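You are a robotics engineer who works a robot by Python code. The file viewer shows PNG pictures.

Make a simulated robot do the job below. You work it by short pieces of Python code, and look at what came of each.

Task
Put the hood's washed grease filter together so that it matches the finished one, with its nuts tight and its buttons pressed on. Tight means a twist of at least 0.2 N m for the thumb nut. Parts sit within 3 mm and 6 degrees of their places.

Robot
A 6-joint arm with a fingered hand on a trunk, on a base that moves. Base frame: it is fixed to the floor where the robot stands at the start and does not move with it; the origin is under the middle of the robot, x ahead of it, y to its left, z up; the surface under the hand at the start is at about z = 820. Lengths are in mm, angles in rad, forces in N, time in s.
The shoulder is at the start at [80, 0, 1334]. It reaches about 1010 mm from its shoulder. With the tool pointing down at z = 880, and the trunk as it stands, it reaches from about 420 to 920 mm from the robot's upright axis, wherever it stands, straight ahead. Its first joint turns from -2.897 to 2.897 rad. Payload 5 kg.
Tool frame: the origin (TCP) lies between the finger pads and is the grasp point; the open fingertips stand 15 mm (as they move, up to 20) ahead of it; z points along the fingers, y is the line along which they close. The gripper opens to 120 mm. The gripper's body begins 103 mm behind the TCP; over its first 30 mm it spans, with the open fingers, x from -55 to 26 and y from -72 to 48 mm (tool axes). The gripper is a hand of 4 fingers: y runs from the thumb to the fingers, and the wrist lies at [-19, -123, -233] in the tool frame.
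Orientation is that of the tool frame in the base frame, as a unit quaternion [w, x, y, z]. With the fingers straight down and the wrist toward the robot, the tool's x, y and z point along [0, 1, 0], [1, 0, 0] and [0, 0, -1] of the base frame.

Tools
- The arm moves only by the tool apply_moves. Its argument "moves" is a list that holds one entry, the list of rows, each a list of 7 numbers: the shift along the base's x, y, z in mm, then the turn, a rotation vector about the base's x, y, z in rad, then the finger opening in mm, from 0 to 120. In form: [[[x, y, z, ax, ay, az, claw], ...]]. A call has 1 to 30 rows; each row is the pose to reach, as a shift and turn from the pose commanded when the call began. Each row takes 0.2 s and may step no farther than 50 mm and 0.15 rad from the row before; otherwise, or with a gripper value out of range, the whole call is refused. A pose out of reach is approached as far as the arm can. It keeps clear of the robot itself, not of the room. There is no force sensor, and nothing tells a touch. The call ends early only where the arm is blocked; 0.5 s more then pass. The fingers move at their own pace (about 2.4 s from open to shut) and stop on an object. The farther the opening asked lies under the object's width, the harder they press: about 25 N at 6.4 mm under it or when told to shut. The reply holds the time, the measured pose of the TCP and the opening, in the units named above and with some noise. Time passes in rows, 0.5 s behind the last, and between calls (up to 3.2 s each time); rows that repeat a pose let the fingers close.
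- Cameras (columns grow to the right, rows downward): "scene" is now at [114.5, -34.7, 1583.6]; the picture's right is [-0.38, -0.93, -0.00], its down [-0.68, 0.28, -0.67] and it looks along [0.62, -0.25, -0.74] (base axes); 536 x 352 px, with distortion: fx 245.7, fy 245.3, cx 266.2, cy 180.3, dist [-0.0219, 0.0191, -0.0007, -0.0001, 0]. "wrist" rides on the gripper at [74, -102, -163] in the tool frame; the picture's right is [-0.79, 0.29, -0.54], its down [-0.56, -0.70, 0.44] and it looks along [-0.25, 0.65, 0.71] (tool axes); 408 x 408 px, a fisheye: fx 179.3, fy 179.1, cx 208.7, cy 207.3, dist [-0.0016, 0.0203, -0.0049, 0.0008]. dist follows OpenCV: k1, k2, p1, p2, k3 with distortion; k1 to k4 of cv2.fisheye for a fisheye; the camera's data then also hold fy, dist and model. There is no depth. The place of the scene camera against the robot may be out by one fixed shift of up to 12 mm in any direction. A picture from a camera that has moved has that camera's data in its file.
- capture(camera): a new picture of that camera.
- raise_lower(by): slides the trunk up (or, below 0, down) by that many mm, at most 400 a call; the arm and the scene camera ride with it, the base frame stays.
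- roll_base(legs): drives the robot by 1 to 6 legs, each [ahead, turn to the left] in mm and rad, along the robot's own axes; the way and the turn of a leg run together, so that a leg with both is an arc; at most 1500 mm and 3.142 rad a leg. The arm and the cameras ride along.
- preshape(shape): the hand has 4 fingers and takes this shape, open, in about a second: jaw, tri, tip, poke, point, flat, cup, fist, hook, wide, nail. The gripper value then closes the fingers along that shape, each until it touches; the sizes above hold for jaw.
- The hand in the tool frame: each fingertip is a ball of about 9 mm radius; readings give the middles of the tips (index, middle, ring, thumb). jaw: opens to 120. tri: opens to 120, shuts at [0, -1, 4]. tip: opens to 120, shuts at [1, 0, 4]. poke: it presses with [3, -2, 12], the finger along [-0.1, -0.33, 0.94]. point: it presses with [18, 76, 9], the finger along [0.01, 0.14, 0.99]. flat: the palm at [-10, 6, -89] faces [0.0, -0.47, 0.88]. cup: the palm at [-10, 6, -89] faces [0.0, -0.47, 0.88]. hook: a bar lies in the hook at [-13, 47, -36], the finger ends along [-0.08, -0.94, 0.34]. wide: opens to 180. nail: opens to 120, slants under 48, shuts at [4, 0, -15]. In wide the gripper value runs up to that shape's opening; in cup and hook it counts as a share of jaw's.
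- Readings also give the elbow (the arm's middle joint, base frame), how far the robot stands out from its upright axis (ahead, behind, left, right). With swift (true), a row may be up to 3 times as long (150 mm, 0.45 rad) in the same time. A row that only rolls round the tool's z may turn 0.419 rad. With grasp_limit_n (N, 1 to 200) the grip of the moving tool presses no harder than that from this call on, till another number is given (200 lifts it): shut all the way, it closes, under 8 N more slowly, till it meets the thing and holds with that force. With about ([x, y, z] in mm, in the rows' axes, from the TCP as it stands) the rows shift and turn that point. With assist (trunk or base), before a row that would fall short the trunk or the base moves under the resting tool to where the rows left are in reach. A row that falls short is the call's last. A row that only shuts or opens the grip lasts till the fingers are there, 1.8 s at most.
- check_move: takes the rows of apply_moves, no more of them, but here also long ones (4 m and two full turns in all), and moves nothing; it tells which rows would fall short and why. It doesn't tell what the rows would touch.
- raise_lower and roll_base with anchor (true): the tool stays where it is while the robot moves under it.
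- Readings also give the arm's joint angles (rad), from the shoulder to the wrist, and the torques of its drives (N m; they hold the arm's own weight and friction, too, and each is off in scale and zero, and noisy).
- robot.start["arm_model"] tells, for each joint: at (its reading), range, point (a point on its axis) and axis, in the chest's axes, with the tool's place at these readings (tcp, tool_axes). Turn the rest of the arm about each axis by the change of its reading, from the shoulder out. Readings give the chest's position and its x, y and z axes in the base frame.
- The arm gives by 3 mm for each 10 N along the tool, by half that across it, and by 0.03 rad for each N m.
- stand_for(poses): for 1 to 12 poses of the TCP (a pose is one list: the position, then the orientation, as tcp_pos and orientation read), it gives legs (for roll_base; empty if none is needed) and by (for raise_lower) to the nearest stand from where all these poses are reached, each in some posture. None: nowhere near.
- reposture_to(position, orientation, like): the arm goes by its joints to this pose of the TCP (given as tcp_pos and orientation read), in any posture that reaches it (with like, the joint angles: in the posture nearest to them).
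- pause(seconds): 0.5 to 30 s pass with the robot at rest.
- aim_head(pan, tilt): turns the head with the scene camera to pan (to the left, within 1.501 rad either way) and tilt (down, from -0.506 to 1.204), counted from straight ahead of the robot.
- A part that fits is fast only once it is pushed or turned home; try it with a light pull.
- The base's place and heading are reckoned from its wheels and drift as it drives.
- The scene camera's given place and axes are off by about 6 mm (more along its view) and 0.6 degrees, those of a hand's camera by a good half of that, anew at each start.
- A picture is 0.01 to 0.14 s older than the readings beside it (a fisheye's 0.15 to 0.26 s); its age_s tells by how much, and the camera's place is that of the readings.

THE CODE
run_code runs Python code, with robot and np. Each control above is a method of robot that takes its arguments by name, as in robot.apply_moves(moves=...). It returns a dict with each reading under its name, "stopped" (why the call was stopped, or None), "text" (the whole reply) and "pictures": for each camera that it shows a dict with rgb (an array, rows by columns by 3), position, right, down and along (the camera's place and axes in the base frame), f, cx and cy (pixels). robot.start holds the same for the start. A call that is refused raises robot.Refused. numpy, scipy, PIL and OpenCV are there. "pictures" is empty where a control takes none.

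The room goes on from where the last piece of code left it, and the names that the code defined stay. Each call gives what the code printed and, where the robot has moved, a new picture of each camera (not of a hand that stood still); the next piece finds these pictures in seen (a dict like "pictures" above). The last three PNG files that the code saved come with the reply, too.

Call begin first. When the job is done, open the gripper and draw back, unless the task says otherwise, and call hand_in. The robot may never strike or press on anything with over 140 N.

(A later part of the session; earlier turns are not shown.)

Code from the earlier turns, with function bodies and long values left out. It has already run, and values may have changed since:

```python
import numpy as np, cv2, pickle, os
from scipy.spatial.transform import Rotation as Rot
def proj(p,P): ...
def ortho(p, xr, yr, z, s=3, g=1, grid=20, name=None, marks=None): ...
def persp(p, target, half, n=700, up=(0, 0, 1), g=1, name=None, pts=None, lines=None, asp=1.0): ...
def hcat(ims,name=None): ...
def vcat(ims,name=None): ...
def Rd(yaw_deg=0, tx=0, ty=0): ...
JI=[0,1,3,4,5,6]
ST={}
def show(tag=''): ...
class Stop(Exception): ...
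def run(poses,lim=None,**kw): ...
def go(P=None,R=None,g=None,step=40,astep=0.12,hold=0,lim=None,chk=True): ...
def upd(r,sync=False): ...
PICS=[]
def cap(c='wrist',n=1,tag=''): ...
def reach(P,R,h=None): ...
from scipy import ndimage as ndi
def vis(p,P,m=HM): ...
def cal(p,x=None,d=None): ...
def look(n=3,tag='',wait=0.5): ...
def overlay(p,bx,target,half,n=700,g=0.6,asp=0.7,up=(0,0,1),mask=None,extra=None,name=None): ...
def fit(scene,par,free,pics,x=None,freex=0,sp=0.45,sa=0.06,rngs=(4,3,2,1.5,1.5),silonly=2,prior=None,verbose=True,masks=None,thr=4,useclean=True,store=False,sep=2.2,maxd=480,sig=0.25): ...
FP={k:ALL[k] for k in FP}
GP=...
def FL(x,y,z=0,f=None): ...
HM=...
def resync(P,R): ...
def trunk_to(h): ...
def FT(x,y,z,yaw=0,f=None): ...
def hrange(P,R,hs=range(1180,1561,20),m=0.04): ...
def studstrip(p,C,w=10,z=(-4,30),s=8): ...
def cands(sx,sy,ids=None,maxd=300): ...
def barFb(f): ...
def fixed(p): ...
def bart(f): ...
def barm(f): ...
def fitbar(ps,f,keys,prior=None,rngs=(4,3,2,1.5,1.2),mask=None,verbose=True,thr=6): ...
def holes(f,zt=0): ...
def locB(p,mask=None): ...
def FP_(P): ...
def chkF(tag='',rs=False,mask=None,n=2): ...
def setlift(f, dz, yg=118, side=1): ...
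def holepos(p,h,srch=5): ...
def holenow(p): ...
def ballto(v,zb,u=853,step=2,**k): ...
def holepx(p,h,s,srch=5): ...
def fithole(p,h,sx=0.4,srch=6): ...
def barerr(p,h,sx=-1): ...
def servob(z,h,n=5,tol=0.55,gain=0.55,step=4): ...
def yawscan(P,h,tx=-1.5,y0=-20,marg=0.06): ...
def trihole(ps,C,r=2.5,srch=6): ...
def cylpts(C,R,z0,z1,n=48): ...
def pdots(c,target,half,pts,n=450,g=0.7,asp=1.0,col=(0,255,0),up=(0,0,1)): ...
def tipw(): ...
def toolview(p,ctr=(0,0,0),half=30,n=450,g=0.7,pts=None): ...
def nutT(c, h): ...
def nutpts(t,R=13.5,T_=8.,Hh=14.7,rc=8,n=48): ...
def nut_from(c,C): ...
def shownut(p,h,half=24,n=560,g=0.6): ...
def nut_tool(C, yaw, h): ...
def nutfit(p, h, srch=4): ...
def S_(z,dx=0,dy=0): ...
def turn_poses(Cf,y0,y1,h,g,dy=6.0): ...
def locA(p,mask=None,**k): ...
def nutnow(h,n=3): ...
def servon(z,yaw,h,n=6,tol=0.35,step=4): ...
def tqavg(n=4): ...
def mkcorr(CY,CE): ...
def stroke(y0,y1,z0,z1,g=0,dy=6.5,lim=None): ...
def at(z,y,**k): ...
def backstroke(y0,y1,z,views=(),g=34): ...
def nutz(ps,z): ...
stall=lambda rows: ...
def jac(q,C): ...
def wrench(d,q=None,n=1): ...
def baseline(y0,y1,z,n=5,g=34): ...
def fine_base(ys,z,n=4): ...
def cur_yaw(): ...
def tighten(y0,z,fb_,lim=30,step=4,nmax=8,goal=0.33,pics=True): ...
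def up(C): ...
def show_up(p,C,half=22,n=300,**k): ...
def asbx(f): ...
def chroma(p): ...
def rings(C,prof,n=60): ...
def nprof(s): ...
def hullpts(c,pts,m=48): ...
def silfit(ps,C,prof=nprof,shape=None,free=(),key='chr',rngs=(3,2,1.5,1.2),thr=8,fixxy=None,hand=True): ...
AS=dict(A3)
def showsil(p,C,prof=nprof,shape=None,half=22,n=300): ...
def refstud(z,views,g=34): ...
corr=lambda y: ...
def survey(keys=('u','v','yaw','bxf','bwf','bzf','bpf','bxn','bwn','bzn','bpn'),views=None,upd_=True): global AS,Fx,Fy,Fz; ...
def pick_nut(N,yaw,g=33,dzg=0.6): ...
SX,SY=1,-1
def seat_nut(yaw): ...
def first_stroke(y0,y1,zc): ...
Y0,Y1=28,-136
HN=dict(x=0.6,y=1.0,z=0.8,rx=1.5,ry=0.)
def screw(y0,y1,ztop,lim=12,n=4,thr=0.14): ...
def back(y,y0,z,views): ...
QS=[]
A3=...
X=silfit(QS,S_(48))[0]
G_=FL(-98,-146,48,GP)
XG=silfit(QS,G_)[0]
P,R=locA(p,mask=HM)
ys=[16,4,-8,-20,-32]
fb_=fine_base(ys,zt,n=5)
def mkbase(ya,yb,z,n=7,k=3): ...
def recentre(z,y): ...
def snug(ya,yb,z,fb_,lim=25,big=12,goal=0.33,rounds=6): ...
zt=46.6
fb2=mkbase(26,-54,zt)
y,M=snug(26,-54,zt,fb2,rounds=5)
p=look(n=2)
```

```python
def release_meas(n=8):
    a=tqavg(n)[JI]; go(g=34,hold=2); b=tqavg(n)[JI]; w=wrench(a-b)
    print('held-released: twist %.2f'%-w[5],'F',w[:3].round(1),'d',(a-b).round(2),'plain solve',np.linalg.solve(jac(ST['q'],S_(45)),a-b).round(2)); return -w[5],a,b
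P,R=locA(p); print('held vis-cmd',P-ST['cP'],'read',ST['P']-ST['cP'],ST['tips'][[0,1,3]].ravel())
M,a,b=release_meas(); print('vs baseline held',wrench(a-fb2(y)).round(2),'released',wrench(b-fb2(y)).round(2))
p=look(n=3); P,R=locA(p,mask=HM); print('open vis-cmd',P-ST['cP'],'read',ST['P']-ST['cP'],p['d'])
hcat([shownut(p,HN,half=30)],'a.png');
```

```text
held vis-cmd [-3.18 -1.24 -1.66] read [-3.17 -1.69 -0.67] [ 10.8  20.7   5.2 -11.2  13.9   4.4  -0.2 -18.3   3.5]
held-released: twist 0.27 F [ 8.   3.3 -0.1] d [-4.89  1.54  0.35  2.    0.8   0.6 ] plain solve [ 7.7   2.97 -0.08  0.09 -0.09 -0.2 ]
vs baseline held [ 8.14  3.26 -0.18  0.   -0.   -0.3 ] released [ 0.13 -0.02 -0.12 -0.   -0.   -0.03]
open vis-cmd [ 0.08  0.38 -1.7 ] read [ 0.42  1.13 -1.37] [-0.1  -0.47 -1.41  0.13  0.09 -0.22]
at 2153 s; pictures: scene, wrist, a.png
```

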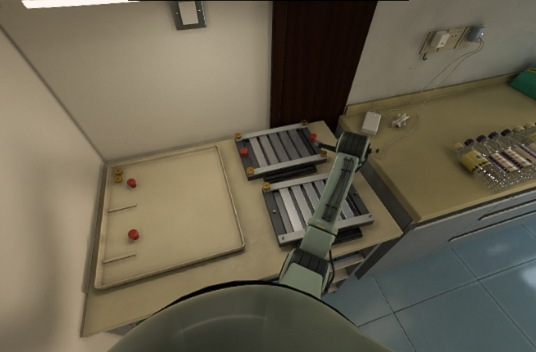

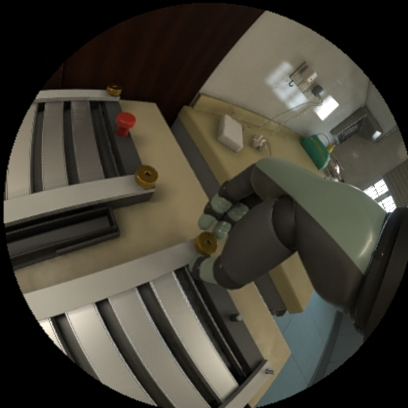

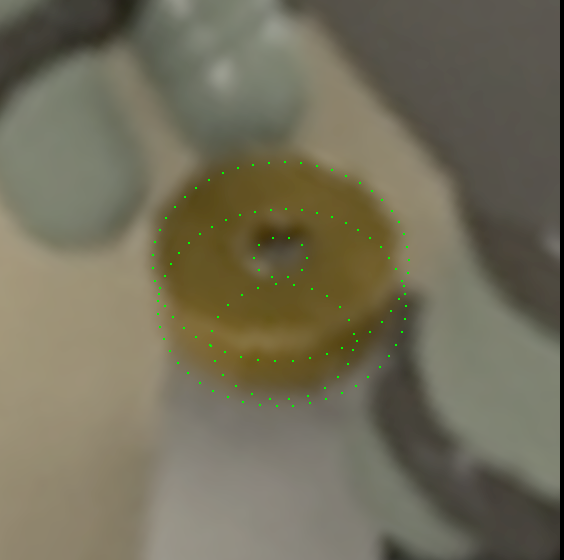

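```python
def goto_stud(sx,sy,yaw,z=49):
    global SX,SY
    go(ST['cP']*[1,1,0]+[0,0,max(ST['cP'][2],905)],step=12); SX,SY=sx,sy
    go(*nut_tool(S_(85),yaw,HN),g=34,step=35,astep=0.14); p=look(n=2); P,R=locA(p,mask=HM); print('arrive',P-ST['cP']); resync(P,R)
    at(60,yaw,step=10); at(z+3,yaw,step=4); p=look(n=2); P,R=locA(p,mask=HM); print('near',P-ST['cP']); resync(ST['cP']+(P-ST['cP'])*0.7,ST['cR']); at(z,yaw,step=2)
    return p
print(yawscan(FL(98,146,48),ST['chest'][2]))
goto_stud(1,1,20); zt=47.0; at(zt,20,step=2)
fb1=mkbase(38,-42,zt)
y,M=snug(38,-42,zt,fb1,rounds=5,goal=0.36)
p=look(n=2); hcat([shownut(p,HN,half=30)],'a.png');
```

```text
[(-80, 4), (50, 4)]
arrive [ 0.73 -0.22  1.02]
near [-0.59  0.76  0.27]
baseline rms [0.17 0.21 0.11 0.05 0.16 0.01]
round 0 drift [ 1.3 -0.1 -1.7] 26:0.08/6N/18 14:0.05/5N/18 2:-0.01/6N/18 -10:0.06/6N/18 -22:0.11/6N/18 -34:-0.00/6N/19 -42:-0.09/6N/19
round 1 drift [-0.4 -0.2 -0.2] 26:0.13/5N/18 14:0.11/3N/17 2:0.16/3N/17 -2:0.07/3N/16 -14:0.13/3N/17 -26:0.10/4N/17 -38:-0.01/5N/17 -42:-0.00/7N/17
round 2 drift [-0.9  0.2 -1.1] 26:0.09/6N/17 14:0.08/4N/17 2:0.07/5N/18 -10:0.07/6N/18 -22:0.11/6N/18 -34:0.02/6N/18 -42:0.03/6N/18
round 3 drift [-0.5  0.  -0.6] 26:0.15/3N/17 22:0.18/3N/17 18:0.14/3N/17 6:0.16/1N/16 2:0.13/1N/16 -10:0.13/1N/16 -22:0.19/0N/16 -26:0.10/1N/17 -38:0.11/4N/16 -42:0.06/6N/16
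round 4 drift [-0.8  0.3 -0.4] 26:0.09/2N/16 14:0.26/7N/16 10:0.20/9N/15 6:0.19/7N/16 2:0.15/11N/16
at 2302 s; pictures: scene, wrist, a.png
```

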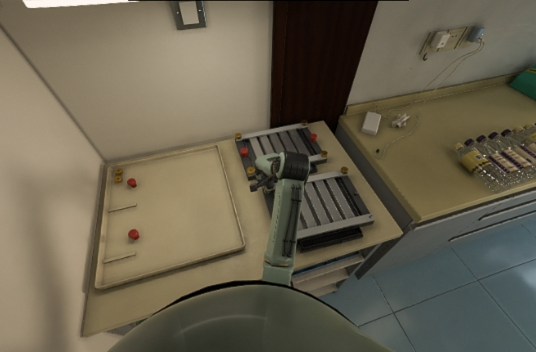

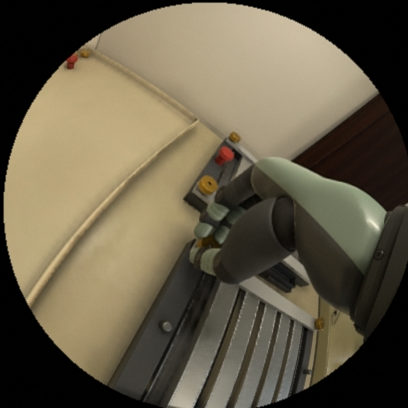

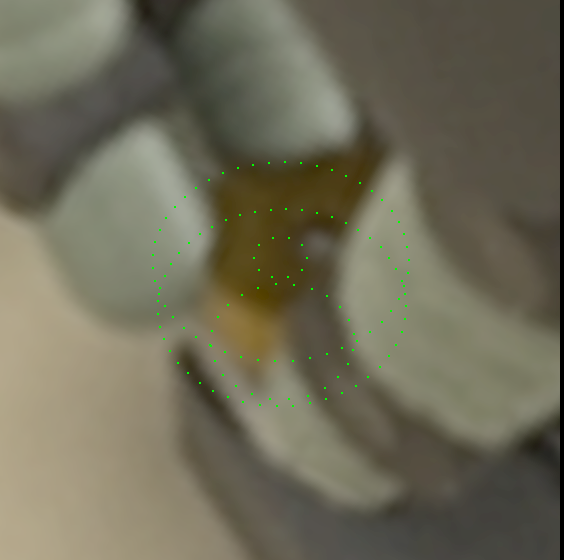

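```python
M,a,b=release_meas(5)
HN0=dict(HN); yy=5; res=[]; ims=[]
stroke(cur_yaw(),yy,46.3,46.3,g=34)
for ox,oy in ((0.6,1.0),(-1.0,1.0),(2.2,1.0),(0.6,-0.8),(0.6,2.8)):
    HN.update(x=ox,y=oy); at(46.3,yy,step=2,g=34); p=look(n=2); P,R=locA(p,mask=HM); l0=R.T@(S_(47.4)-P); b=tqavg(3)[JI]
    go(g=0,lim=25,hold=3); a=tqavg(3)[JI]; p=cap('wrist',2); p['Rc']=ST['Rc'].copy(); P,R=locA(p); l1=R.T@(S_(47.4)-P); w=wrench(a-b)
    print((ox,oy),'nut in hand open',l0.round(1),'closed',l1.round(1),'F tool',(R.T@w[:3]).round(1),'twist %.2f'%-w[5],ST['gap'],ST['tips'][[0,1,3]].ravel()); ims.append(shownut(p,HN0,n=300,half=28))
    go(g=34,hold=2)
HN=dict(HN0); hcat(ims,'a.png');
```

```text
held-released: twist -0.10 F [  1.8 -11.1   1.4] d [ 5.02  3.42  1.22 -2.43  1.61 -0.54] plain solve [ 0.69 -9.85  1.41 -0.3  -0.25 -0.1 ]
(0.6, 1.0) nut in hand open [-0.1  1.5 -0.6] closed [-0.1  2.  -0.8] F tool [-0.1  2.1 -1.4] twist 0.03 18.2 [ 12.   18.3   4.5 -12.   18.2   3.9   0.4 -17.9   3.2]
(-1.0, 1.0) nut in hand open [-2.2  1.6 -0.7] closed [-3.1  1.5 -0.7] F tool [-1.9  0.6 -1.5] twist 0.03 15.3 [ 11.5  11.7   4.1 -10.4  17.4   3.5   1.7 -13.1   1.8]
(2.2, 1.0) nut in hand open [ 1.   1.8 -0.3] closed [ 1.7  2.8 -0.8] F tool [ 1.1  3.4 -0.2] twist -0.05 17.1 [ 13.4  19.1   4.1 -11.8  16.1   4.1   0.2 -16.9   3.3]
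(0.6, -0.8) nut in hand open [-0.3  1.  -0.5] closed [ 0.   1.2 -1. ] F tool [ 0.2  2.7 -0.9] twist -0.03 18.0 [ 12.7  17.3   3.9 -11.4  16.3   4.5   0.  -19.3   2.6]
(0.6, 2.8) nut in hand open [-0.8  4.2 -0.5] closed [-0.6  3.9 -0.9] F tool [-0.8  1.1 -5.1] twist -0.01 19.6 [ 11.1  19.    4.  -11.8  20.3   4.5   0.1 -16.1   2.8]
at 2349 s; pictures: scene, wrist, a.png
```

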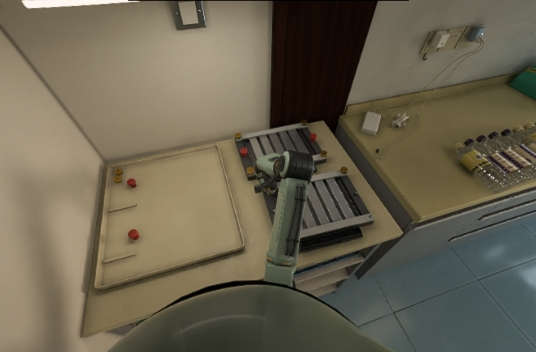

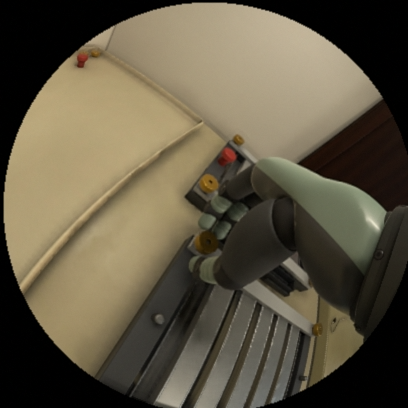

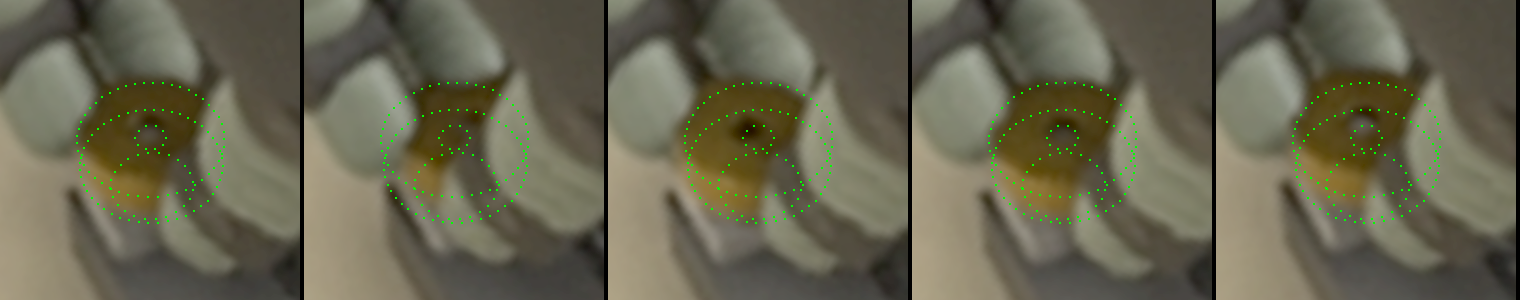

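```python
HN=dict(x=0.5,y=1.2,z=0.8,rx=1.5,ry=0.)
def table_base(ys,z,k=5):
    stroke(cur_yaw(),ys[0]+7,z,z,g=34,dy=7.5); y=ys[0]+7; V=[]
    for yn in ys: stroke(y,yn,z,z,g=34); y=yn; V.append(tqavg(k)[JI])
    co=np.polyfit(ys,np.array(V),2); print('baseline rms',(np.array(V)-np.array([np.polyval(co,v) for v in ys])).std(0))
    return lambda y:np.polyval(co,y)
def centre_at(y0,z,tol=0.55,n=4):
    for i in range(n):
        if i==0: stroke(cur_yaw(),y0+6,z,z,g=34,dy=7.5); stroke(y0+6,y0,z,z,g=34)
        else: at(z,y0,step=2,g=34)
        p=look(n=2); P,R=locA(p,mask=HM); d=P-ST['cP']
        if np.abs(d[:2]).max()<tol and abs(d[2])<0.8: break
        resync(ST['cP']+d*0.6,ST['cR'])
    return d,p
def cinch(ys,z,fb_,lim=30,cycles=4,goal=0.36):
    out=[]; ims=[]
    for c in range(cycles):
        d,p=centre_at(ys[0],z); go(g=0,lim=lim,hold=3); y=ys[0]; log=[]
        for yn in ys[1:]:
            stroke(y,yn,z,z); y=yn; a=(ST['tq'][JI]+3*tqavg(3)[JI])/4; w=wrench(a-fb_(y)); t=ST['tips']; F=ST['R'].T@w[:3]
            log.append('%d:%.2f(%.0f,%.0f)'%(y,-w[5],F[0],F[1]))
            if np.linalg.norm(F[:2])>7 or abs(t[0,1]-t[1,1])>5.5: log.append('roll'); break
        p=cap('wrist',2); p['Rc']=ST['Rc'].copy(); ims.append(shownut(p,HN,n=250,half=28))
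        a=(a+tqavg(4)[JI])/2; tp=ST['tips'][[0,1,3],:2].ravel(); go(g=34,hold=2); b=tqavg(5)[JI]; w=wrench(a-b); M=-w[5]; out.append(M)
        print('cycle',c,'off',d.round(1),' '.join(log),'| released: %.2f, J6 %.2f, F %.1f'%(M,(a-b)[5],np.linalg.norm(w[:3])),tp)
        if len(out)>1 and min(out[-2:])>goal: break
    hcat(ims,'a.png'); return out
ys=[20,14,8,2,-4,-10]; zt=46.3
fb1=table_base(ys,zt); out=cinch(ys,zt,fb1,cycles=5)
```

```text
baseline rms [0.02 0.09 0.06 0.   0.01 0.01]
cycle 0 off [-0.5  0.4  0.1] 14:-0.00(-1,2) 8:0.17(-1,1) 2:0.15(1,3) -4:0.20(-0,3) -10:0.25(-1,3) | released: 0.15, J6 -0.12, F 5.2 [ 10.6   8.6 -11.    9.5  16.9   3.6]
cycle 1 off [ 0.2 -0.1  0.5] 14:-0.02(-1,4) 8:0.12(-1,3) 2:0.19(-0,1) -4:0.29(0,4) -10:0.18(7,2) roll | released: 0.27, J6 0.55, F 7.7 [ 12.5  18.4 -10.1  13.3   0.1 -18.4]
cycle 2 off [ 0.5 -0.1  0.4] 14:-0.04(10,1) roll | released: -0.02, J6 0.40, F 10.1 [ 10.9  16.1 -12.9   1.2  -7.8  -8.5]
cycle 3 off [-0.  -0.4  0.4] 14:0.01(1,-0) 8:0.11(1,-1) roll | released: 0.12, J6 0.15, F 1.8 [ 11.3  18.5 -12.   12.7  -0.9 -16.6]
cycle 4 off [ 0.1  0.2 -0.3] 14:0.01(-0,1) 8:0.14(1,1) 2:0.14(2,1) -4:0.16(2,2) roll | released: 0.17, J6 0.26, F 3.3 [ 10.7  16.4 -11.8  10.7   0.5 -16.2]
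at 2465 s; pictures: scene, wrist, a.png
```

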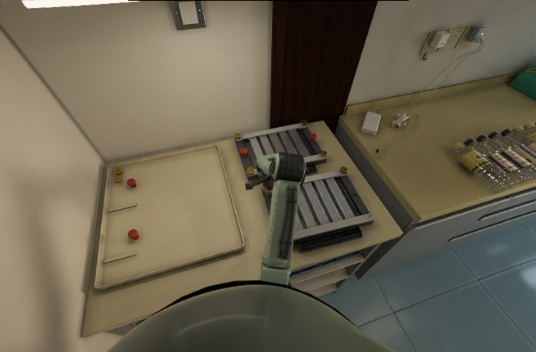

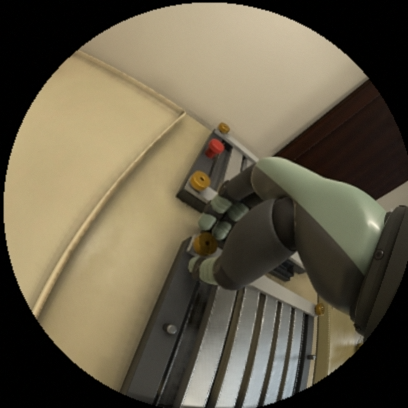

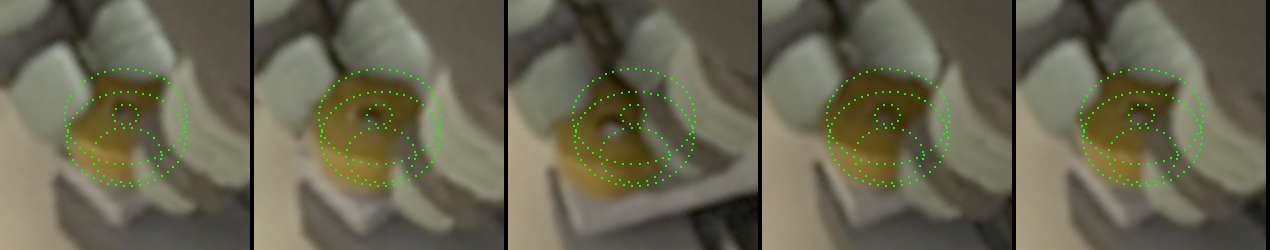

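```python
zt=44.3; at(zt,cur_yaw(),step=1.5)
out=cinch(ys,zt,fb1,lim=24,cycles=3)
```

```text
cycle 0 off [ 0.   0.  -0.4] 14:0.12(6,-3) 8:0.07(12,-1) roll | released: 0.01, J6 0.52, F 15.2 [ 12.8  16.1 -12.   -3.4  -5.8 -10.8]
cycle 1 off [ 0.2 -0.4 -0.8] 14:0.01(-0,1) 8:0.09(-0,0) 2:0.02(1,2) -4:0.16(1,0) -10:-0.00(-7,-5) roll | released: 0.03, J6 -0.36, F 10.0 [ 11.    9.7 -13.1   7.9  16.7   4. ]
cycle 2 off [ 0.2  0.3 -0.3] 14:0.08(-2,3) 8:0.13(-2,2) 2:0.20(-1,3) -4:0.20(-1,1) -10:0.41(-2,-1) | released: 0.42, J6 0.23, F 2.1 [ 10.   16.3 -12.2  17.1  -0.9 -19.1]
at 2524 s; pictures: scene, wrist, a.png
```

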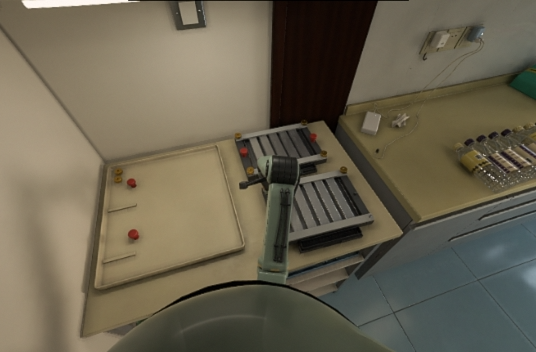

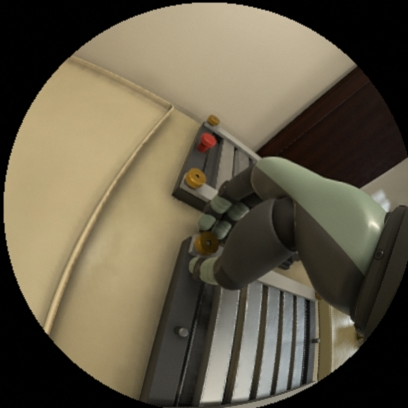

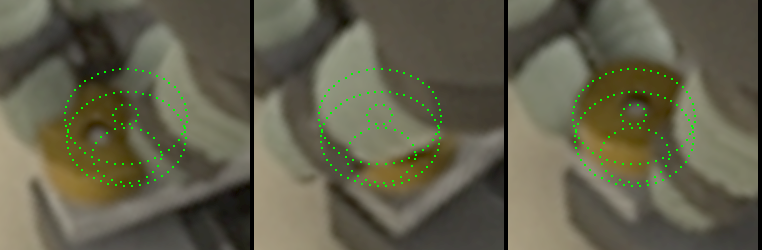

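```python
def cinch(ys,z,fb_,gs=16,cycles=4,goal=0.36,k=2):
    out=[]; ims=[]
    for c in range(cycles):
        d,p=centre_at(ys[0],z); go(g=gs,lim=200,hold=3); y=ys[0]; log=['g%.1f'%ST['gap']]
        for yn in ys[1:]:
            stroke(y,yn,z,z,g=gs); y=yn; a=(ST['tq'][JI]+k*tqavg(k)[JI])/(k+1); w=wrench(a-fb_(y)); t=ST['tips']; F=ST['R'].T@w[:3]
            log.append('%d:%.2f(%.0f,%.0f)'%(y,-w[5],F[0],F[1]))
            if np.linalg.norm(F[:2])>7 or abs(t[0,1]-t[1,1])>5.5: log.append('roll'); break
        p=cap('wrist',2); p['Rc']=ST['Rc'].copy(); ims.append(shownut(p,HN,n=250,half=28))
        a=(a+tqavg(4)[JI])/2; tp=ST['tips'][[0,1,3]].ravel(); go(g=34,hold=2); b=tqavg(5)[JI]; w=wrench(a-b); M=-w[5]; out.append(M)
        print('cycle',c,'off',d.round(1),' '.join(log),'| released: %.2f, J6 %.2f, F %.1f'%(M,(a-b)[5],np.linalg.norm(w[:3])),tp)
        if len(out)>1 and min(out[-2:])>goal: break
    hcat(ims,'a.png'); return out
zt=45.0
out=cinch(ys,zt,fb1,gs=16,cycles=3)
```

```text
cycle 0 off [-0.2  0.4 -0.5] g20.6 14:0.11(-2,2) 8:0.11(-2,4) 2:0.11(-1,1) -4:0.10(-2,4) -10:0.06(-3,0) | released: 0.09, J6 -0.03, F 3.0 [ 11.2  16.7   3.3 -11.2  18.    4.1   0.3 -17.2   1.7]
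cycle 1 off [-0.1 -0.1 -0.1] g18.2 14:-0.02(-2,2) 8:0.10(-1,2) 2:0.08(-4,1) -4:0.08(-3,2) -10:0.07(-3,3) | released: 0.05, J6 -0.06, F 4.3 [ 11.1  17.5   3.9 -10.4  18.    4.    1.9 -17.4   2.5]
cycle 2 off [-0.2 -0.1 -0.5] g18.0 14:0.06(-0,-1) 8:0.08(-1,-1) 2:0.08(-4,1) -4:0.05(-3,-0) -10:0.05(-2,-1) | released: 0.16, J6 0.04, F 1.9 [ 12.3  16.6   4.8 -11.2  18.1   3.9  -0.4 -19.9   3.7]
at 2584 s; pictures: scene, wrist, a.png
```

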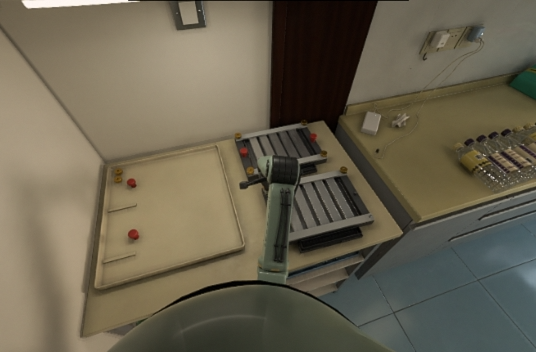

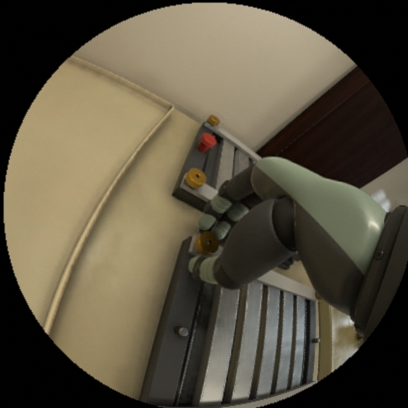

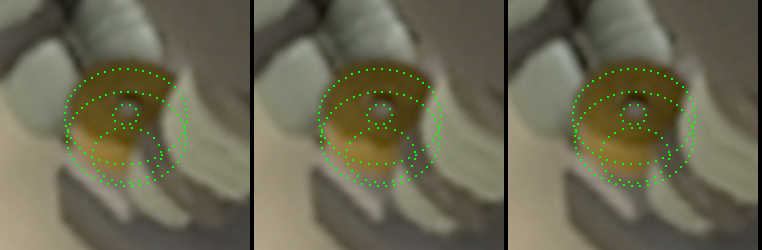

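```python
def polyphase(p,C,R0=13.0,show_=False,N=12,arc=None):
    c=cal(p); th=np.radians(np.arange(0,360,2.0)); rr=np.arange(R0-3,R0+3.01,0.1)
    G=np.array(C)+np.stack([np.cos(th)[:,None]*rr,np.sin(th)[:,None]*rr,0*th[:,None]*rr],-1); uv=proj(c,G)
    g=p['rgb'].astype(float).mean(2); I=ndi.map_coordinates(g,[uv[...,1],uv[...,0]],order=3)
    D=np.abs(I[:,8:]-I[:,:-8]); r2=rr[4:-4]; D=D*np.exp(-0.5*((r2-R0)/2.0)**2); w=np.clip(D-0.6*D.max(1,keepdims=True),0,None); r=(w*r2).sum(1)/w.sum(1); st=D.max(1)
    hp=r-ndi.gaussian_filter1d(r,5,mode='wrap'); hp=np.clip(hp,-0.35,0.35); W=np.clip(st/25,0,1)**2
    if arc is not None: W=W*arc(np.degrees(th))
    z=(W*hp*np.exp(1j*N*th)).sum()/W.sum()*2
    return (np.degrees(np.angle(z))/N)%(360/N),abs(z),hp,W
def topview(n=6,dz=22):
    z0=ST['cP'].copy(); go(ST['cP']+[0,0,dz+12],step=8,g=34)
    R=Rd(-3,-1.5); go(S_(47+dz+8)-(R@np.array([74,-102,0.]))*[1,1,0]*0.8,R,step=35); p=look(n=n); locA(p,mask=HM); return p
def polyz(p,zt=46.3):
    X=silfit([p],S_(48),fixxy=(3,0.01))[0]; X[2]=S_(zt)[2]; return X
tp=topview()
for N in (10,11,12,13,14,16): print(N,np.round(polyphase(tp,S_(46.3),N=N)[:2],3))
tp2=look(n=6); locA(tp2,mask=HM); print(np.round(polyphase(tp2,S_(46.3))[:2],3))
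import matplotlib
hcat([ortho(cal(q),(S_(0)[0]-20,S_(0)[0]+20),(S_(0)[1]-20,S_(0)[1]+20),S_(46.3)[2],15,0.8,grid=0) for q in (tp,tp2)],'a.png');
```

```text
10 [20.11  0.03]
11 [23.74  0.05]
12 [10.58  0.13]
13 [5.66 0.07]
14 [24.95  0.03]
16 [18.62  0.03]
[11.84  0.11]
Traceback (most recent call last):
  File "code198", line 18, in <module>
    import matplotlib
ModuleNotFoundError: No module named 'matplotlib'
at 2587 s; pictures: scene, wrist
```

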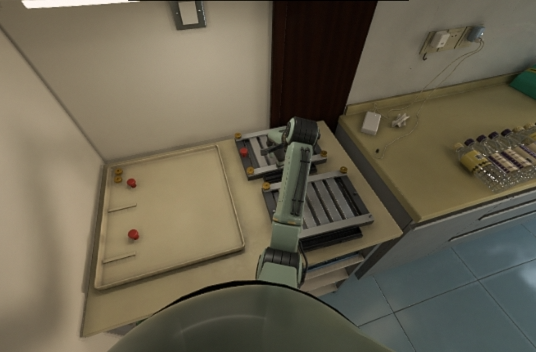

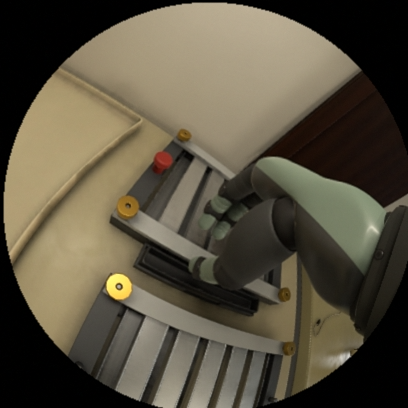

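```python
def yawof(p): return np.degrees(np.arctan2(p['R'][1,1],p['R'][0,1]))
def farside(p,C):
    d=np.array(C)-cal(p)['position']; az=np.degrees(np.arctan2(d[1],d[0]))
    return lambda th:(np.abs((th-az+180)%360-180)<100)*1.0
for p in PICS[-60:]:
    if p['gap']>30 and abs(yawof(p)-20)<2 and 'd' in p:
        C=S_(46.6); a=polyphase(p,C,R0=12.7); b=polyphase(p,C,R0=12.7,arc=farside(p,C)); print(p['id'],np.round(a[:2],2),np.round(b[:2],2))
    elif p['gap']<30: print(p['id'],'   closed',round(yawof(p)))
hcat([ortho(cal(q),(S_(0)[0]-20,S_(0)[0]+20),(S_(0)[1]-20,S_(0)[1]+20),S_(46.3)[2],12,0.8,grid=0) for q in (tp,[p for p in PICS if p['gap']>30 and abs(yawof(p)-20)<2 and 'd' in p][-1])],'a.png');
```

```text
639    closed -24
640    closed -29
645    closed -53
647 [10.3   0.01] [29.94  0.02]
648 [6.92 0.06] [7.33 0.08]
654    closed 2
656    closed 6
658    closed 5
660    closed 6
662    closed 6
664    closed 5
665 [1.48 0.08] [0.44 0.13]
666 [29.14  0.1 ] [0.94 0.14]
667 [28.56  0.07] [0.39 0.16]
668    closed -9
669 [24.11  0.05] [28.35  0.08]
670    closed -9
671 [20.52  0.03] [29.    0.07]
672    closed 14
673 [20.35  0.03] [21.57  0.09]
674 [17.81  0.07] [20.07  0.1 ]
675    closed 9
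676 [10.99  0.06] [12.92  0.07]
677 [8.78 0.06] [11.15  0.05]
678 [9.61 0.06] [12.83  0.07]
679 [12.35  0.09] [11.06  0.08]
680    closed -3
681 [17.38  0.02] [4.88 0.02]
682    closed 8
683 [11.31  0.08] [10.92  0.06]
684 [8.9 0.1] [10.8   0.05]
685    closed -10
686 [4.2  0.03] [4.3  0.07]
687 [5.25 0.05] [6.58 0.07]
688    closed -9
689 [11.31  0.06] [7.58 0.02]
690 [9.16 0.06] [8.25 0.06]
691    closed -10
692 [6.51 0.09] [6.3  0.07]
693    closed -9
694 [5.71 0.08] [9.6  0.07]
695 [6.43 0.08] [9.93 0.08]
696    closed -9
at 2587 s; pictures: a.png
```

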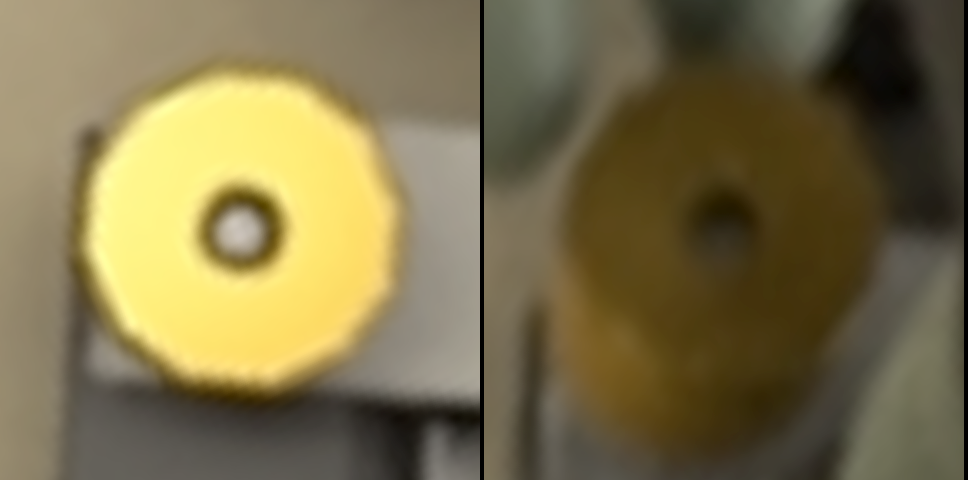

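```python
go(ST['cP']+[0,0,25],step=10)
QS=survey(views=[(FL(60,110,95),Rd(30)),(FL(70,60,100),Rd(-20)),(FL(60,70,100),Rd(-70)),(FL(100,-60,100),Rd(0,-10)),(FL(100,-170,95),Rd(-10,-10)),(FL(60,-120,100),Rd(-70)),(FL(30,-190,95),Rd(-120))],keys=('u','v','yaw','bxf','bwf','bzf','bpf'))
def gauge(QS,C,maxd=300):
    qs=[p for p in QS if vis(cal(p),rings(C,[(15,0),(15,-10)],8)).all() and np.linalg.norm(cal(p)['position']-C)<maxd]
    if len(qs)<2: return None,qs
    return silfit(qs,C)[0]-C,qs
rows=[]
for nm,C in (('mine FL',FL(98,146,48)),('mine FR',FL(98,-146,48)),('fin L',FL(-98,146,48,GP)),('fin R',FL(-98,-146,48,GP))):
    d,qs=gauge(QS,C,340); print(nm,d,len(qs)); rows.append(hcat([persp(cal(p),C-[0,0,8],25,300,g=0.6) for p in qs[:5]]))
vcat(rows,'a.png');
```

```text
u=755.37(0.19) v=-362.97(0.18) yaw=-2.69(0.03) bxf=98.21(0.11) bwf=0.03(0.05) bzf=32.31(0.24) bpf=0.37(0.11)
D rms [0.63 0.52 0.59 0.03 0.03 0.03] med 0.13291743155581345
mine FL [0.16 0.03 0.17] 3
mine FR [ 0.01 -0.12  0.21] 3
fin L [-0.43  0.53  0.94] 3
fin R [-0.2   0.4   0.63] 2
at 2604 s; pictures: scene, wrist, a.png
```

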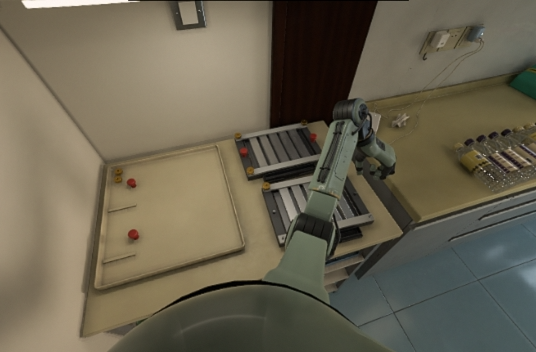

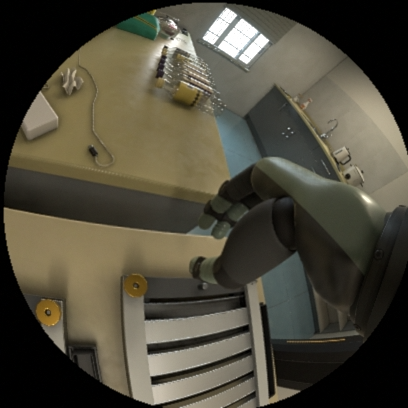

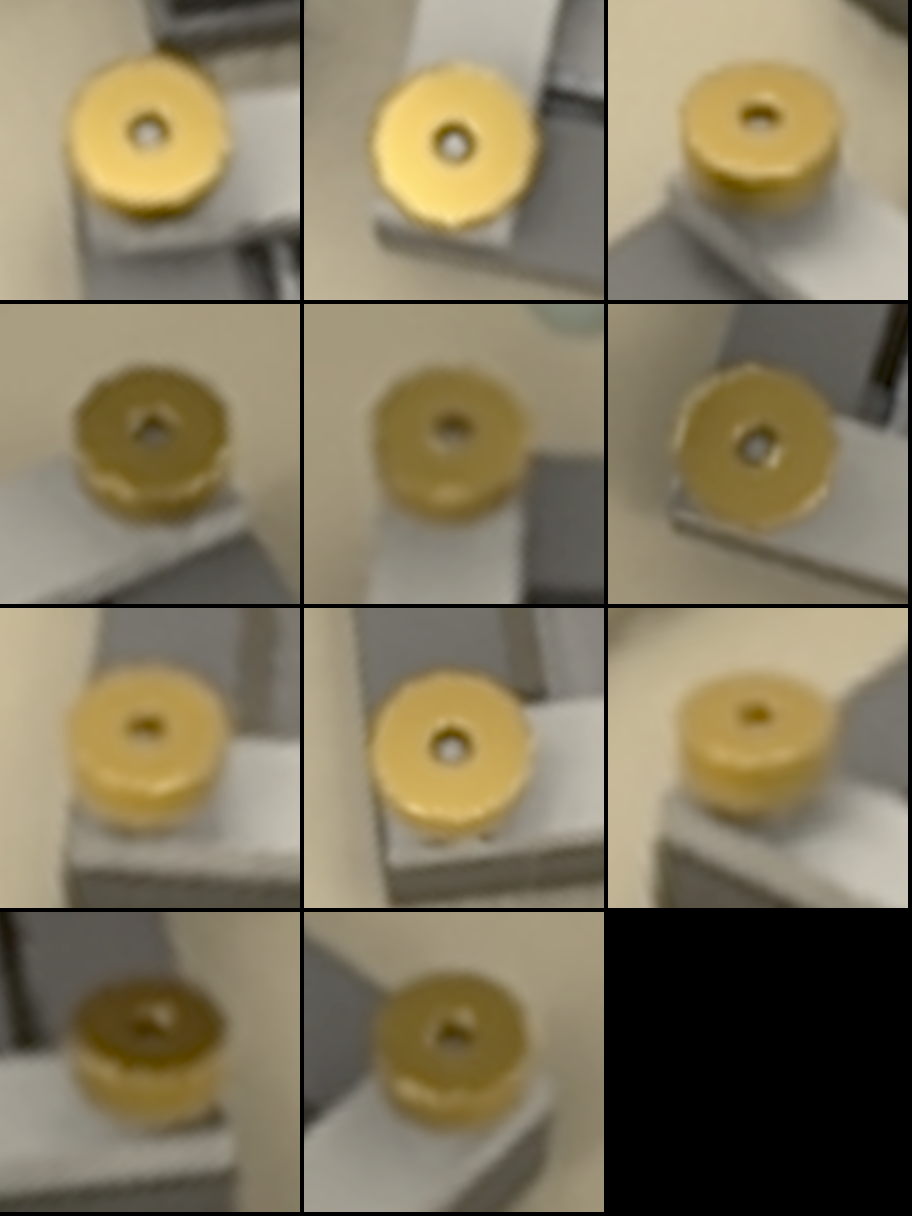

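```python
def topview(n=5):
    go(ST['cP']*[1,1,0]+[0,0,max(ST['cP'][2],S_(86)[2])],step=10,g=34)
    R=Rd(-3,-1.5); go(S_(86)-(R@np.array([74,-102,0.]))*[1,1,0]*0.75,R,step=35); p=look(n=n); locA(p,mask=HM)
    X=silfit([p],S_(48),fixxy=(3,0.01))[0]; X[2]=S_(46.3)[2]; ph,am=polyphase(p,X)[:2]; return ph,am,p
def back_to(y0,z):
    go(*nut_tool(S_(86),y0+6,HN),step=35); at(58,y0+6,step=10); at(z,y0+6,step=4)
def trial(ys,z,fb_,gs,lim=200,k=3):
    back_to(ys[0],z); d,p=centre_at(ys[0],z); go(g=gs,lim=lim,hold=3); y=ys[0]; log=['g%.1f'%ST['gap']]
    for yn in ys[1:]:
        stroke(y,yn,z,z,g=gs); y=yn; a=(ST['tq'][JI]+k*tqavg(k)[JI])/(k+1); w=wrench(a-fb_(y)); t=ST['tips']; F=ST['R'].T@w[:3]
        log.append('%d:%.2f(%.0f,%.0f)'%(y,-w[5],F[0],F[1]))
        if np.linalg.norm(F[:2])>7 or abs(t[0,1]-t[1,1])>5.5: log.append('roll'); break
    p=cap('wrist',2); p['Rc']=ST['Rc'].copy(); im=shownut(p,HN,n=250,half=28)
    a=(a+tqavg(3)[JI])/2; tp=ST['tips'][[0,1,3]].ravel(); go(g=34,hold=2); b=tqavg(5)[JI]; w=wrench(a-b)
    print('g',gs,'lim',lim,' '.join(log),'| released: %.2f, J6 %.2f, F %.1f'%(-w[5],(a-b)[5],np.linalg.norm(w[:3])),tp)
    ph,am,_=topview(); print('   phase %.1f (%.2f)'%(ph,am)); return im,ph
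go(FL(60,-100,100),Rd(-40),step=35,astep=0.14); go(FL(80,60,100),Rd(-3),step=35); SX,SY=1,1
print(topview()[:2])
ims=[trial([20,15,10,5],45.0,fb1,gs)[0] for gs in (16,13)]
hcat(ims,'a.png');
```

```text
(np.float64(9.708355239912295), np.float64(0.1140124539532013))
g 16 lim 200 g16.0 15:0.02(0,-1) 10:-0.02(-2,-2) 5:0.02(-1,-2) | released: 0.04, J6 -0.05, F 2.5 [ 12.2  16.8   5.1 -11.3  17.3   4.7   0.3 -17.9   2.5]
   phase 9.9 (0.13)
g 13 lim 200 g18.2 15:0.00(-0,1) 10:-0.01(-0,-0) 5:0.04(-0,-1) | released: 0.03, J6 0.04, F 2.1 [ 11.4  16.7   5.1 -10.8  14.7   2.9  -3.5 -15.9   1.9]
   phase 10.9 (0.12)
at 2657 s; pictures: scene, wrist, a.png
```

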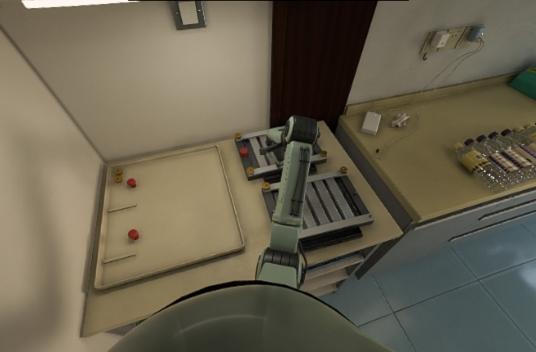

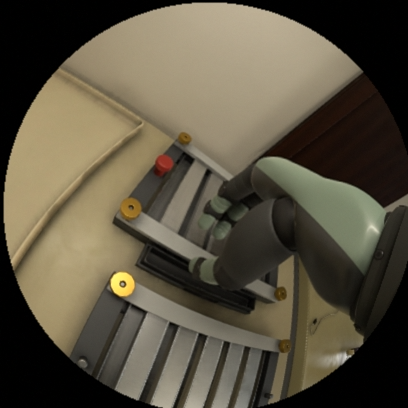

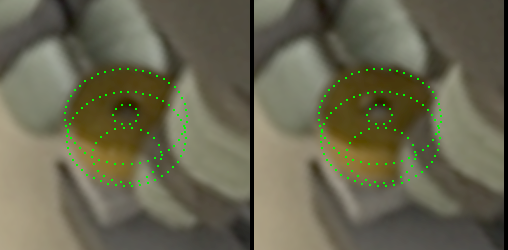

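```python
def quick(y0,y1,z,fb_,lim,top=True,dy=7,first=True):
    if first: back_to(y0,z)
    d,p=centre_at(y0,z)
    P0,R0_=nut_tool(S_(z),y0,HN)
    run([(P0,R0_,0)]*2+turn_poses(lambda y,s:S_(z),y0,y1,HN,0,dy),lim=lim)
    a1=ST['tq'][JI].copy(); t1=ST['tips'][[0,1,3],:2].ravel(); g1=ST['gap']
    p=cap('wrist',1); p['Rc']=ST['Rc'].copy(); a2=tqavg(1)[JI]; t2=ST['tips'][[0,1,3],:2].ravel()
    go(g=34,hold=2); b=tqavg(4)[JI]; o=[]
    for a in (a1,a2):
        w=wrench(a-b); F=ST['R'].T@w[:3]; o.append('%.2f J6 %.2f F(%.1f,%.1f,%.1f)'%(-w[5],(a-b)[5],*F))
    print('lim',lim,' | '.join(o),'gap',g1,t1,t2)
    im=shownut(p,HN,n=250,half=28); ph=None
    if top: ph,am,_=topview(); print('   phase %.1f (%.2f)'%(ph,am))
    return im,ph,-wrench((a1+a2)/2-b)[5]
ims=[quick(25,-10,45.2,fb1,lim)[0] for lim in (20,25,25,32)]
hcat(ims,'a.png');
```

```text
lim 20 0.18 J6 0.19 F(0.7,-0.2,-2.4) | 0.13 J6 0.17 F(1.1,-0.2,-2.3) gap 14.7 [ 12.8  13.2 -11.8  13.9  -4.3 -16.2] [ 12.8  13.2 -11.8  13.9  -4.3 -16.2]
   phase 26.7 (0.06)
lim 25 0.14 J6 0.19 F(0.6,3.4,-0.2) | 0.12 J6 0.19 F(1.0,3.0,-1.2) gap 15.6 [ 11.9  15.  -11.   15.8  -4.9 -13.6] [ 12.   13.7 -11.   15.8  -6.4 -14.3]
   phase 25.8 (0.07)
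lim 25 0.06 J6 -0.03 F(-1.7,0.5,0.5) | 0.02 J6 -0.03 F(-0.9,-0.5,0.0) gap 14.1 [ 11.8  12.7 -11.7  13.7  -4.8 -14.2] [ 11.8  12.7 -11.7  13.7  -5.1 -14.1]
   phase 1.5 (0.07)
lim 32 0.08 J6 0.03 F(-0.1,-1.6,-0.1) | 0.10 J6 0.12 F(2.0,-2.2,0.5) gap 14.7 [ 11.   14.9 -10.6  14.1  -5.2 -15.1] [ 11.   14.9 -10.6  14.1  -5.2 -15.1]
   phase 27.0 (0.09)
at 2722 s; pictures: scene, wrist, a.png
```

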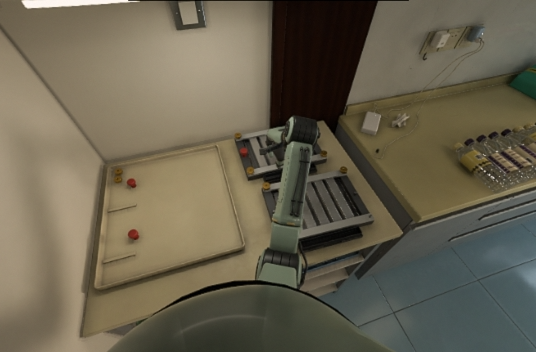

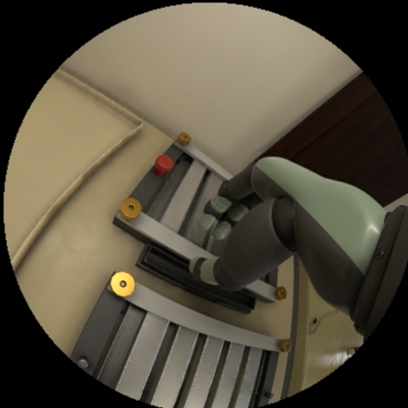

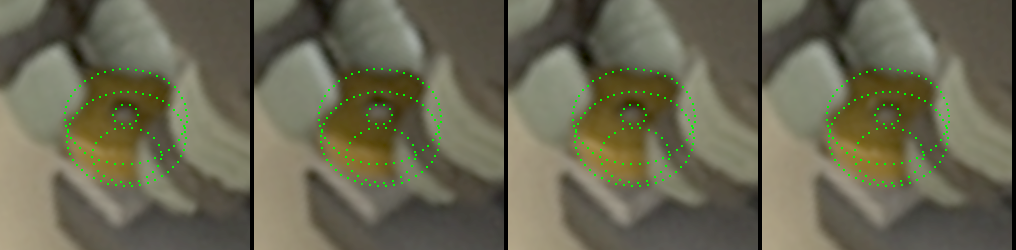

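```python
z=45.2; back_to(25,z); d,p=centre_at(25,z); ims=[]
def state(tag):
    p=cap('wrist',2); p['Rc']=ST['Rc'].copy(); P,R=locA(p); w=wrench(ST['tq'][JI]-fb1(cur_yaw()))
    T_=(P+ST['tips'][[0,1,3]]@R.T-S_(0))@FT(0,0,0)[1]
    print(tag,'tcp z %.1f'%FP_(P)[2],'r',np.hypot(T_[:,0],T_[:,1]).round(1),'z',T_[:,2].round(1),'az',np.degrees(np.arctan2(T_[:,1],T_[:,0])).round(),'twist %.2f'%-w[5],(R.T@w[:3]).round(1),ST['gap'])
    ims.append(toolview(p,ctr=(0,0,3),half=30,n=300,g=0.55))
upd(robot.pause(seconds=0.5)); state('open')
go(g=0,lim=6,hold=3); state('6N'); go(g=0,lim=12,hold=3); state('12N'); go(g=0,lim=22,hold=3); state('22N')
y=25
for yn in (17,9,1,-7,-15,-23): stroke(y,yn,z,z); y=yn; state(str(y))
go(g=34,hold=2)
vcat([hcat(ims[:5]),hcat(ims[5:])],'a.png');
```

```text
open tcp z 47.1 r [27.7 27.3 28.4] z [44.  43.6 43.3] az [  53.    5. -152.] twist 0.02 [0.3 0.6 1.1] 35.9
6N tcp z 47.5 r [21.  20.2 22.1] z [43.6 42.8 44.2] az [  59.   -4. -155.] twist -0.09 [ 1.3 -2.2  0.8] 22.0
12N tcp z 47.3 r [20.3 19.1 21.5] z [43.2 43.  43.5] az [  64.   -7. -152.] twist -0.10 [ 1.4 -1.3  1.3] 20.2
22N tcp z 47.2 r [19.7 18.7 21.5] z [43.3 42.4 43.4] az [  67.   -6. -152.] twist -0.07 [ 2.1 -2.3 -0.2] 17.9
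17 tcp z 46.1 r [19.7 19.5 20.2] z [41.6 41.4 42.9] az [  55.  -16. -155.] twist 0.03 [-1.4 -1.5 -0. ] 17.3
9 tcp z 46.0 r [20.3 19.8 20. ] z [42.4 41.4 42.1] az [  46.  -26. -158.] twist 0.05 [-2.5 -0.8  0.9] 17.3
1 tcp z 47.0 r [18.5 17.7 17.2] z [42.7 44.1 45. ] az [  35.  -44. -164.] twist 0.06 [ 2.7 -2.1  0.7] 15.2
-7 tcp z 46.3 r [18.7 18.9 18.9] z [41.9 43.  44.1] az [  32.  -53. -169.] twist 0.22 [1.9 0.6 1.1] 14.1
-15 tcp z 45.5 r [18.8 19.6 17.8] z [41.3 42.7 42.6] az [  13.  -74. -168.] twist 0.23 [ 7.9 -2.6 -0.9] 13.5
-23 tcp z 45.9 r [17.7 19.  17. ] z [41.7 43.5 43.5] az [   8.  -79. -175.] twist 0.26 [ 6.4 -2.9  0. ] 12.9
at 2741 s; pictures: scene, wrist, a.png
```

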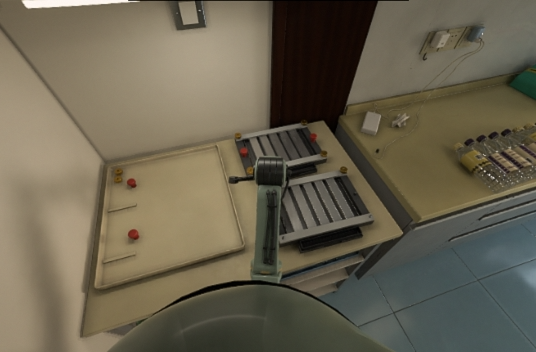

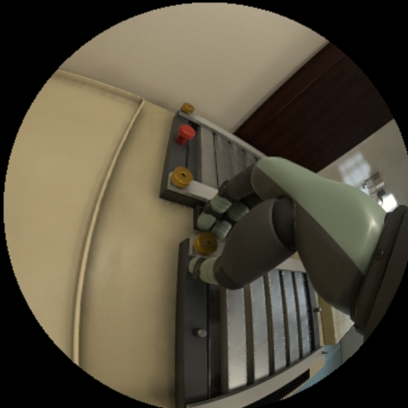

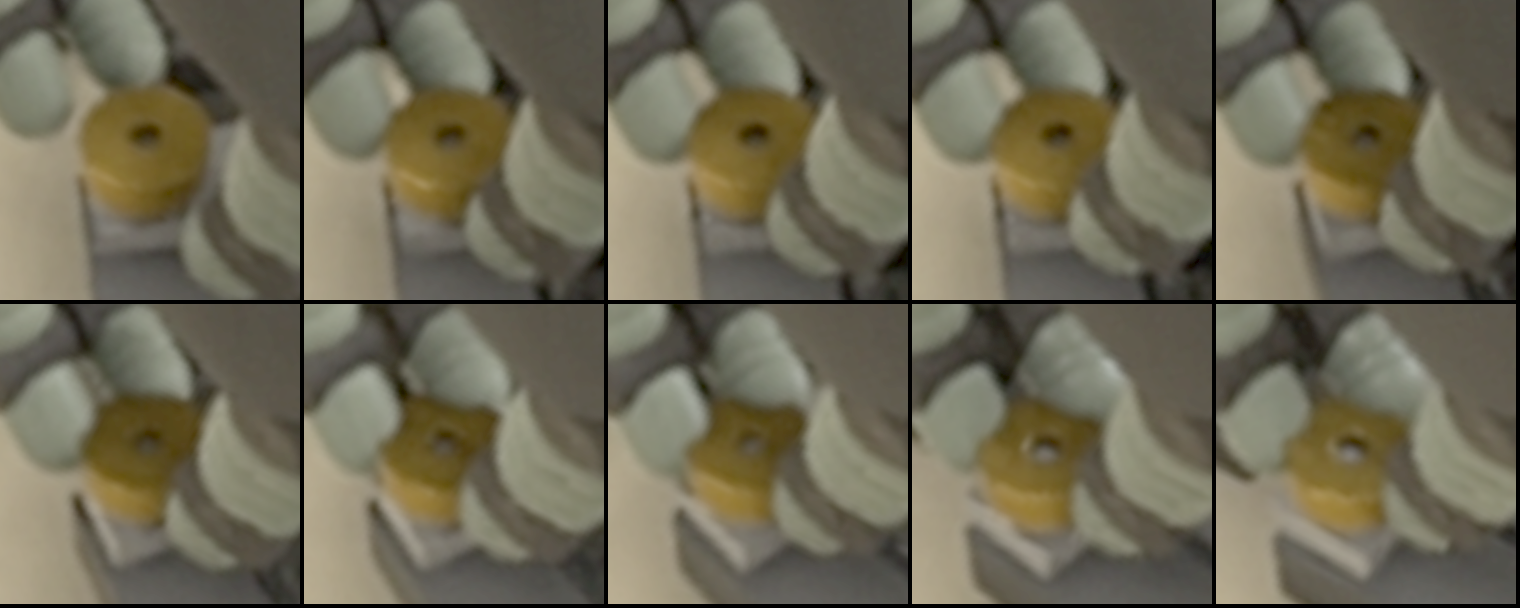

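```python
for sx,sy in ((1,1),(1,-1),(-1,1),(-1,-1)):
    for ty in (-55,-45,45,55):
        o=[]
        for yw in (17,-3,-23):
            R=Rd(yw,0,ty); P=FL(98*sx,146*sy,42.3)-R@np.array([0,0,3.7]); o.append(hrange(P,R))
        print(sx,sy,ty,o)
R=Rd(-3,0,-50); P=FL(98,146,42.3)-R@np.array([0,0,3.7]); print(reach(P,R), FP_(P+R@np.array([74,-102,-163.])))
```

```text
1 1 -55 [(1360, 1560), (1360, 1560), (1340, 1560)]
1 1 -45 [(1360, 1560), (1360, 1560), (1340, 1560)]
1 1 45 [(1260, 1480), (1320, 1560), (1340, 1560)]
1 1 55 [(1260, 1400), (1320, 1500), (1340, 1560)]
1 -1 -55 [(1340, 1560), (1340, 1560), (1320, 1540)]
1 -1 -45 [(1320, 1560), (1320, 1560), (1300, 1560)]
1 -1 45 [None, None, (1180, 1360)]
1 -1 55 [None, None, (1180, 1280)]
-1 1 -55 [(1320, 1560), (1340, 1560), (1360, 1560)]
-1 1 -45 [(1320, 1560), (1340, 1560), (1360, 1560)]
-1 1 45 [(1440, 1560), (1360, 1560), (1360, 1560)]
-1 1 55 [(1460, 1560), (1360, 1560), (1360, 1560)]
-1 -1 -55 [(1360, 1560), (1360, 1560), (1360, 1560)]
-1 -1 -45 [(1360, 1560), (1360, 1560), (1360, 1560)]
-1 -1 45 [None, (1300, 1380), (1260, 1480)]
-1 -1 55 [None, (1300, 1300), (1260, 1420)]
e 0.0 q [-0.01  0.1   1.96 -0.72 -1.3  -0.35] el [428. -45. 907.] wr [ 746.  -47. 1032.] [ -3.06 321.81  92.77]
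at 2741 s; pictures: none, as the robot has not moved
```

```python
go(ST['cP']+[0,0,70],step=12); trunk_to(1440); upd(robot.preshape(shape='tip'))
TY=-50; LOFF=np.array([0.4,-0.3,3.8])
def tpose(yaw,zc):
    R=Rd(yaw,0,TY); return S_(zc)-R@LOFF,R
go(*tpose(12,115),g=38,step=30,astep=0.1); show()
go(*tpose(12,70),step=12); p=look(n=3); P,R=locA(p,mask=HM); print(P-ST['cP'],np.degrees(Rot.from_matrix(R@ST['cR'].T).as_rotvec()),p['d'],ST['tips'])
hcat([overlay(cal(p),asbx(AS),S_(50),60,800,g=0.7,asp=0.8)],'a.png');
```

```text
P [ 859.59 -219.39  939.7 ] err [-0.28 -0.31 -0.55] [-0.65 -0.14  0.28] gap 38.5 q [ 0.09 -0.04  1.93 -0.5  -0.97 -0.56] el [ 371.  -45. 1032.]
[ 0.53  0.68 -0.9 ] [-0.82 -0.19  0.21] [ 0.37  0.84 -1.   -0.16 -0.1  -0.09] [[ -0.4  26.6   5.5]
 [-11.4  -4.1 -56.5]
 [-33.6  -8.2 -65.1]
 [  0.  -27.9   3.6]]
at 2751 s; pictures: scene, wrist, a.png
```

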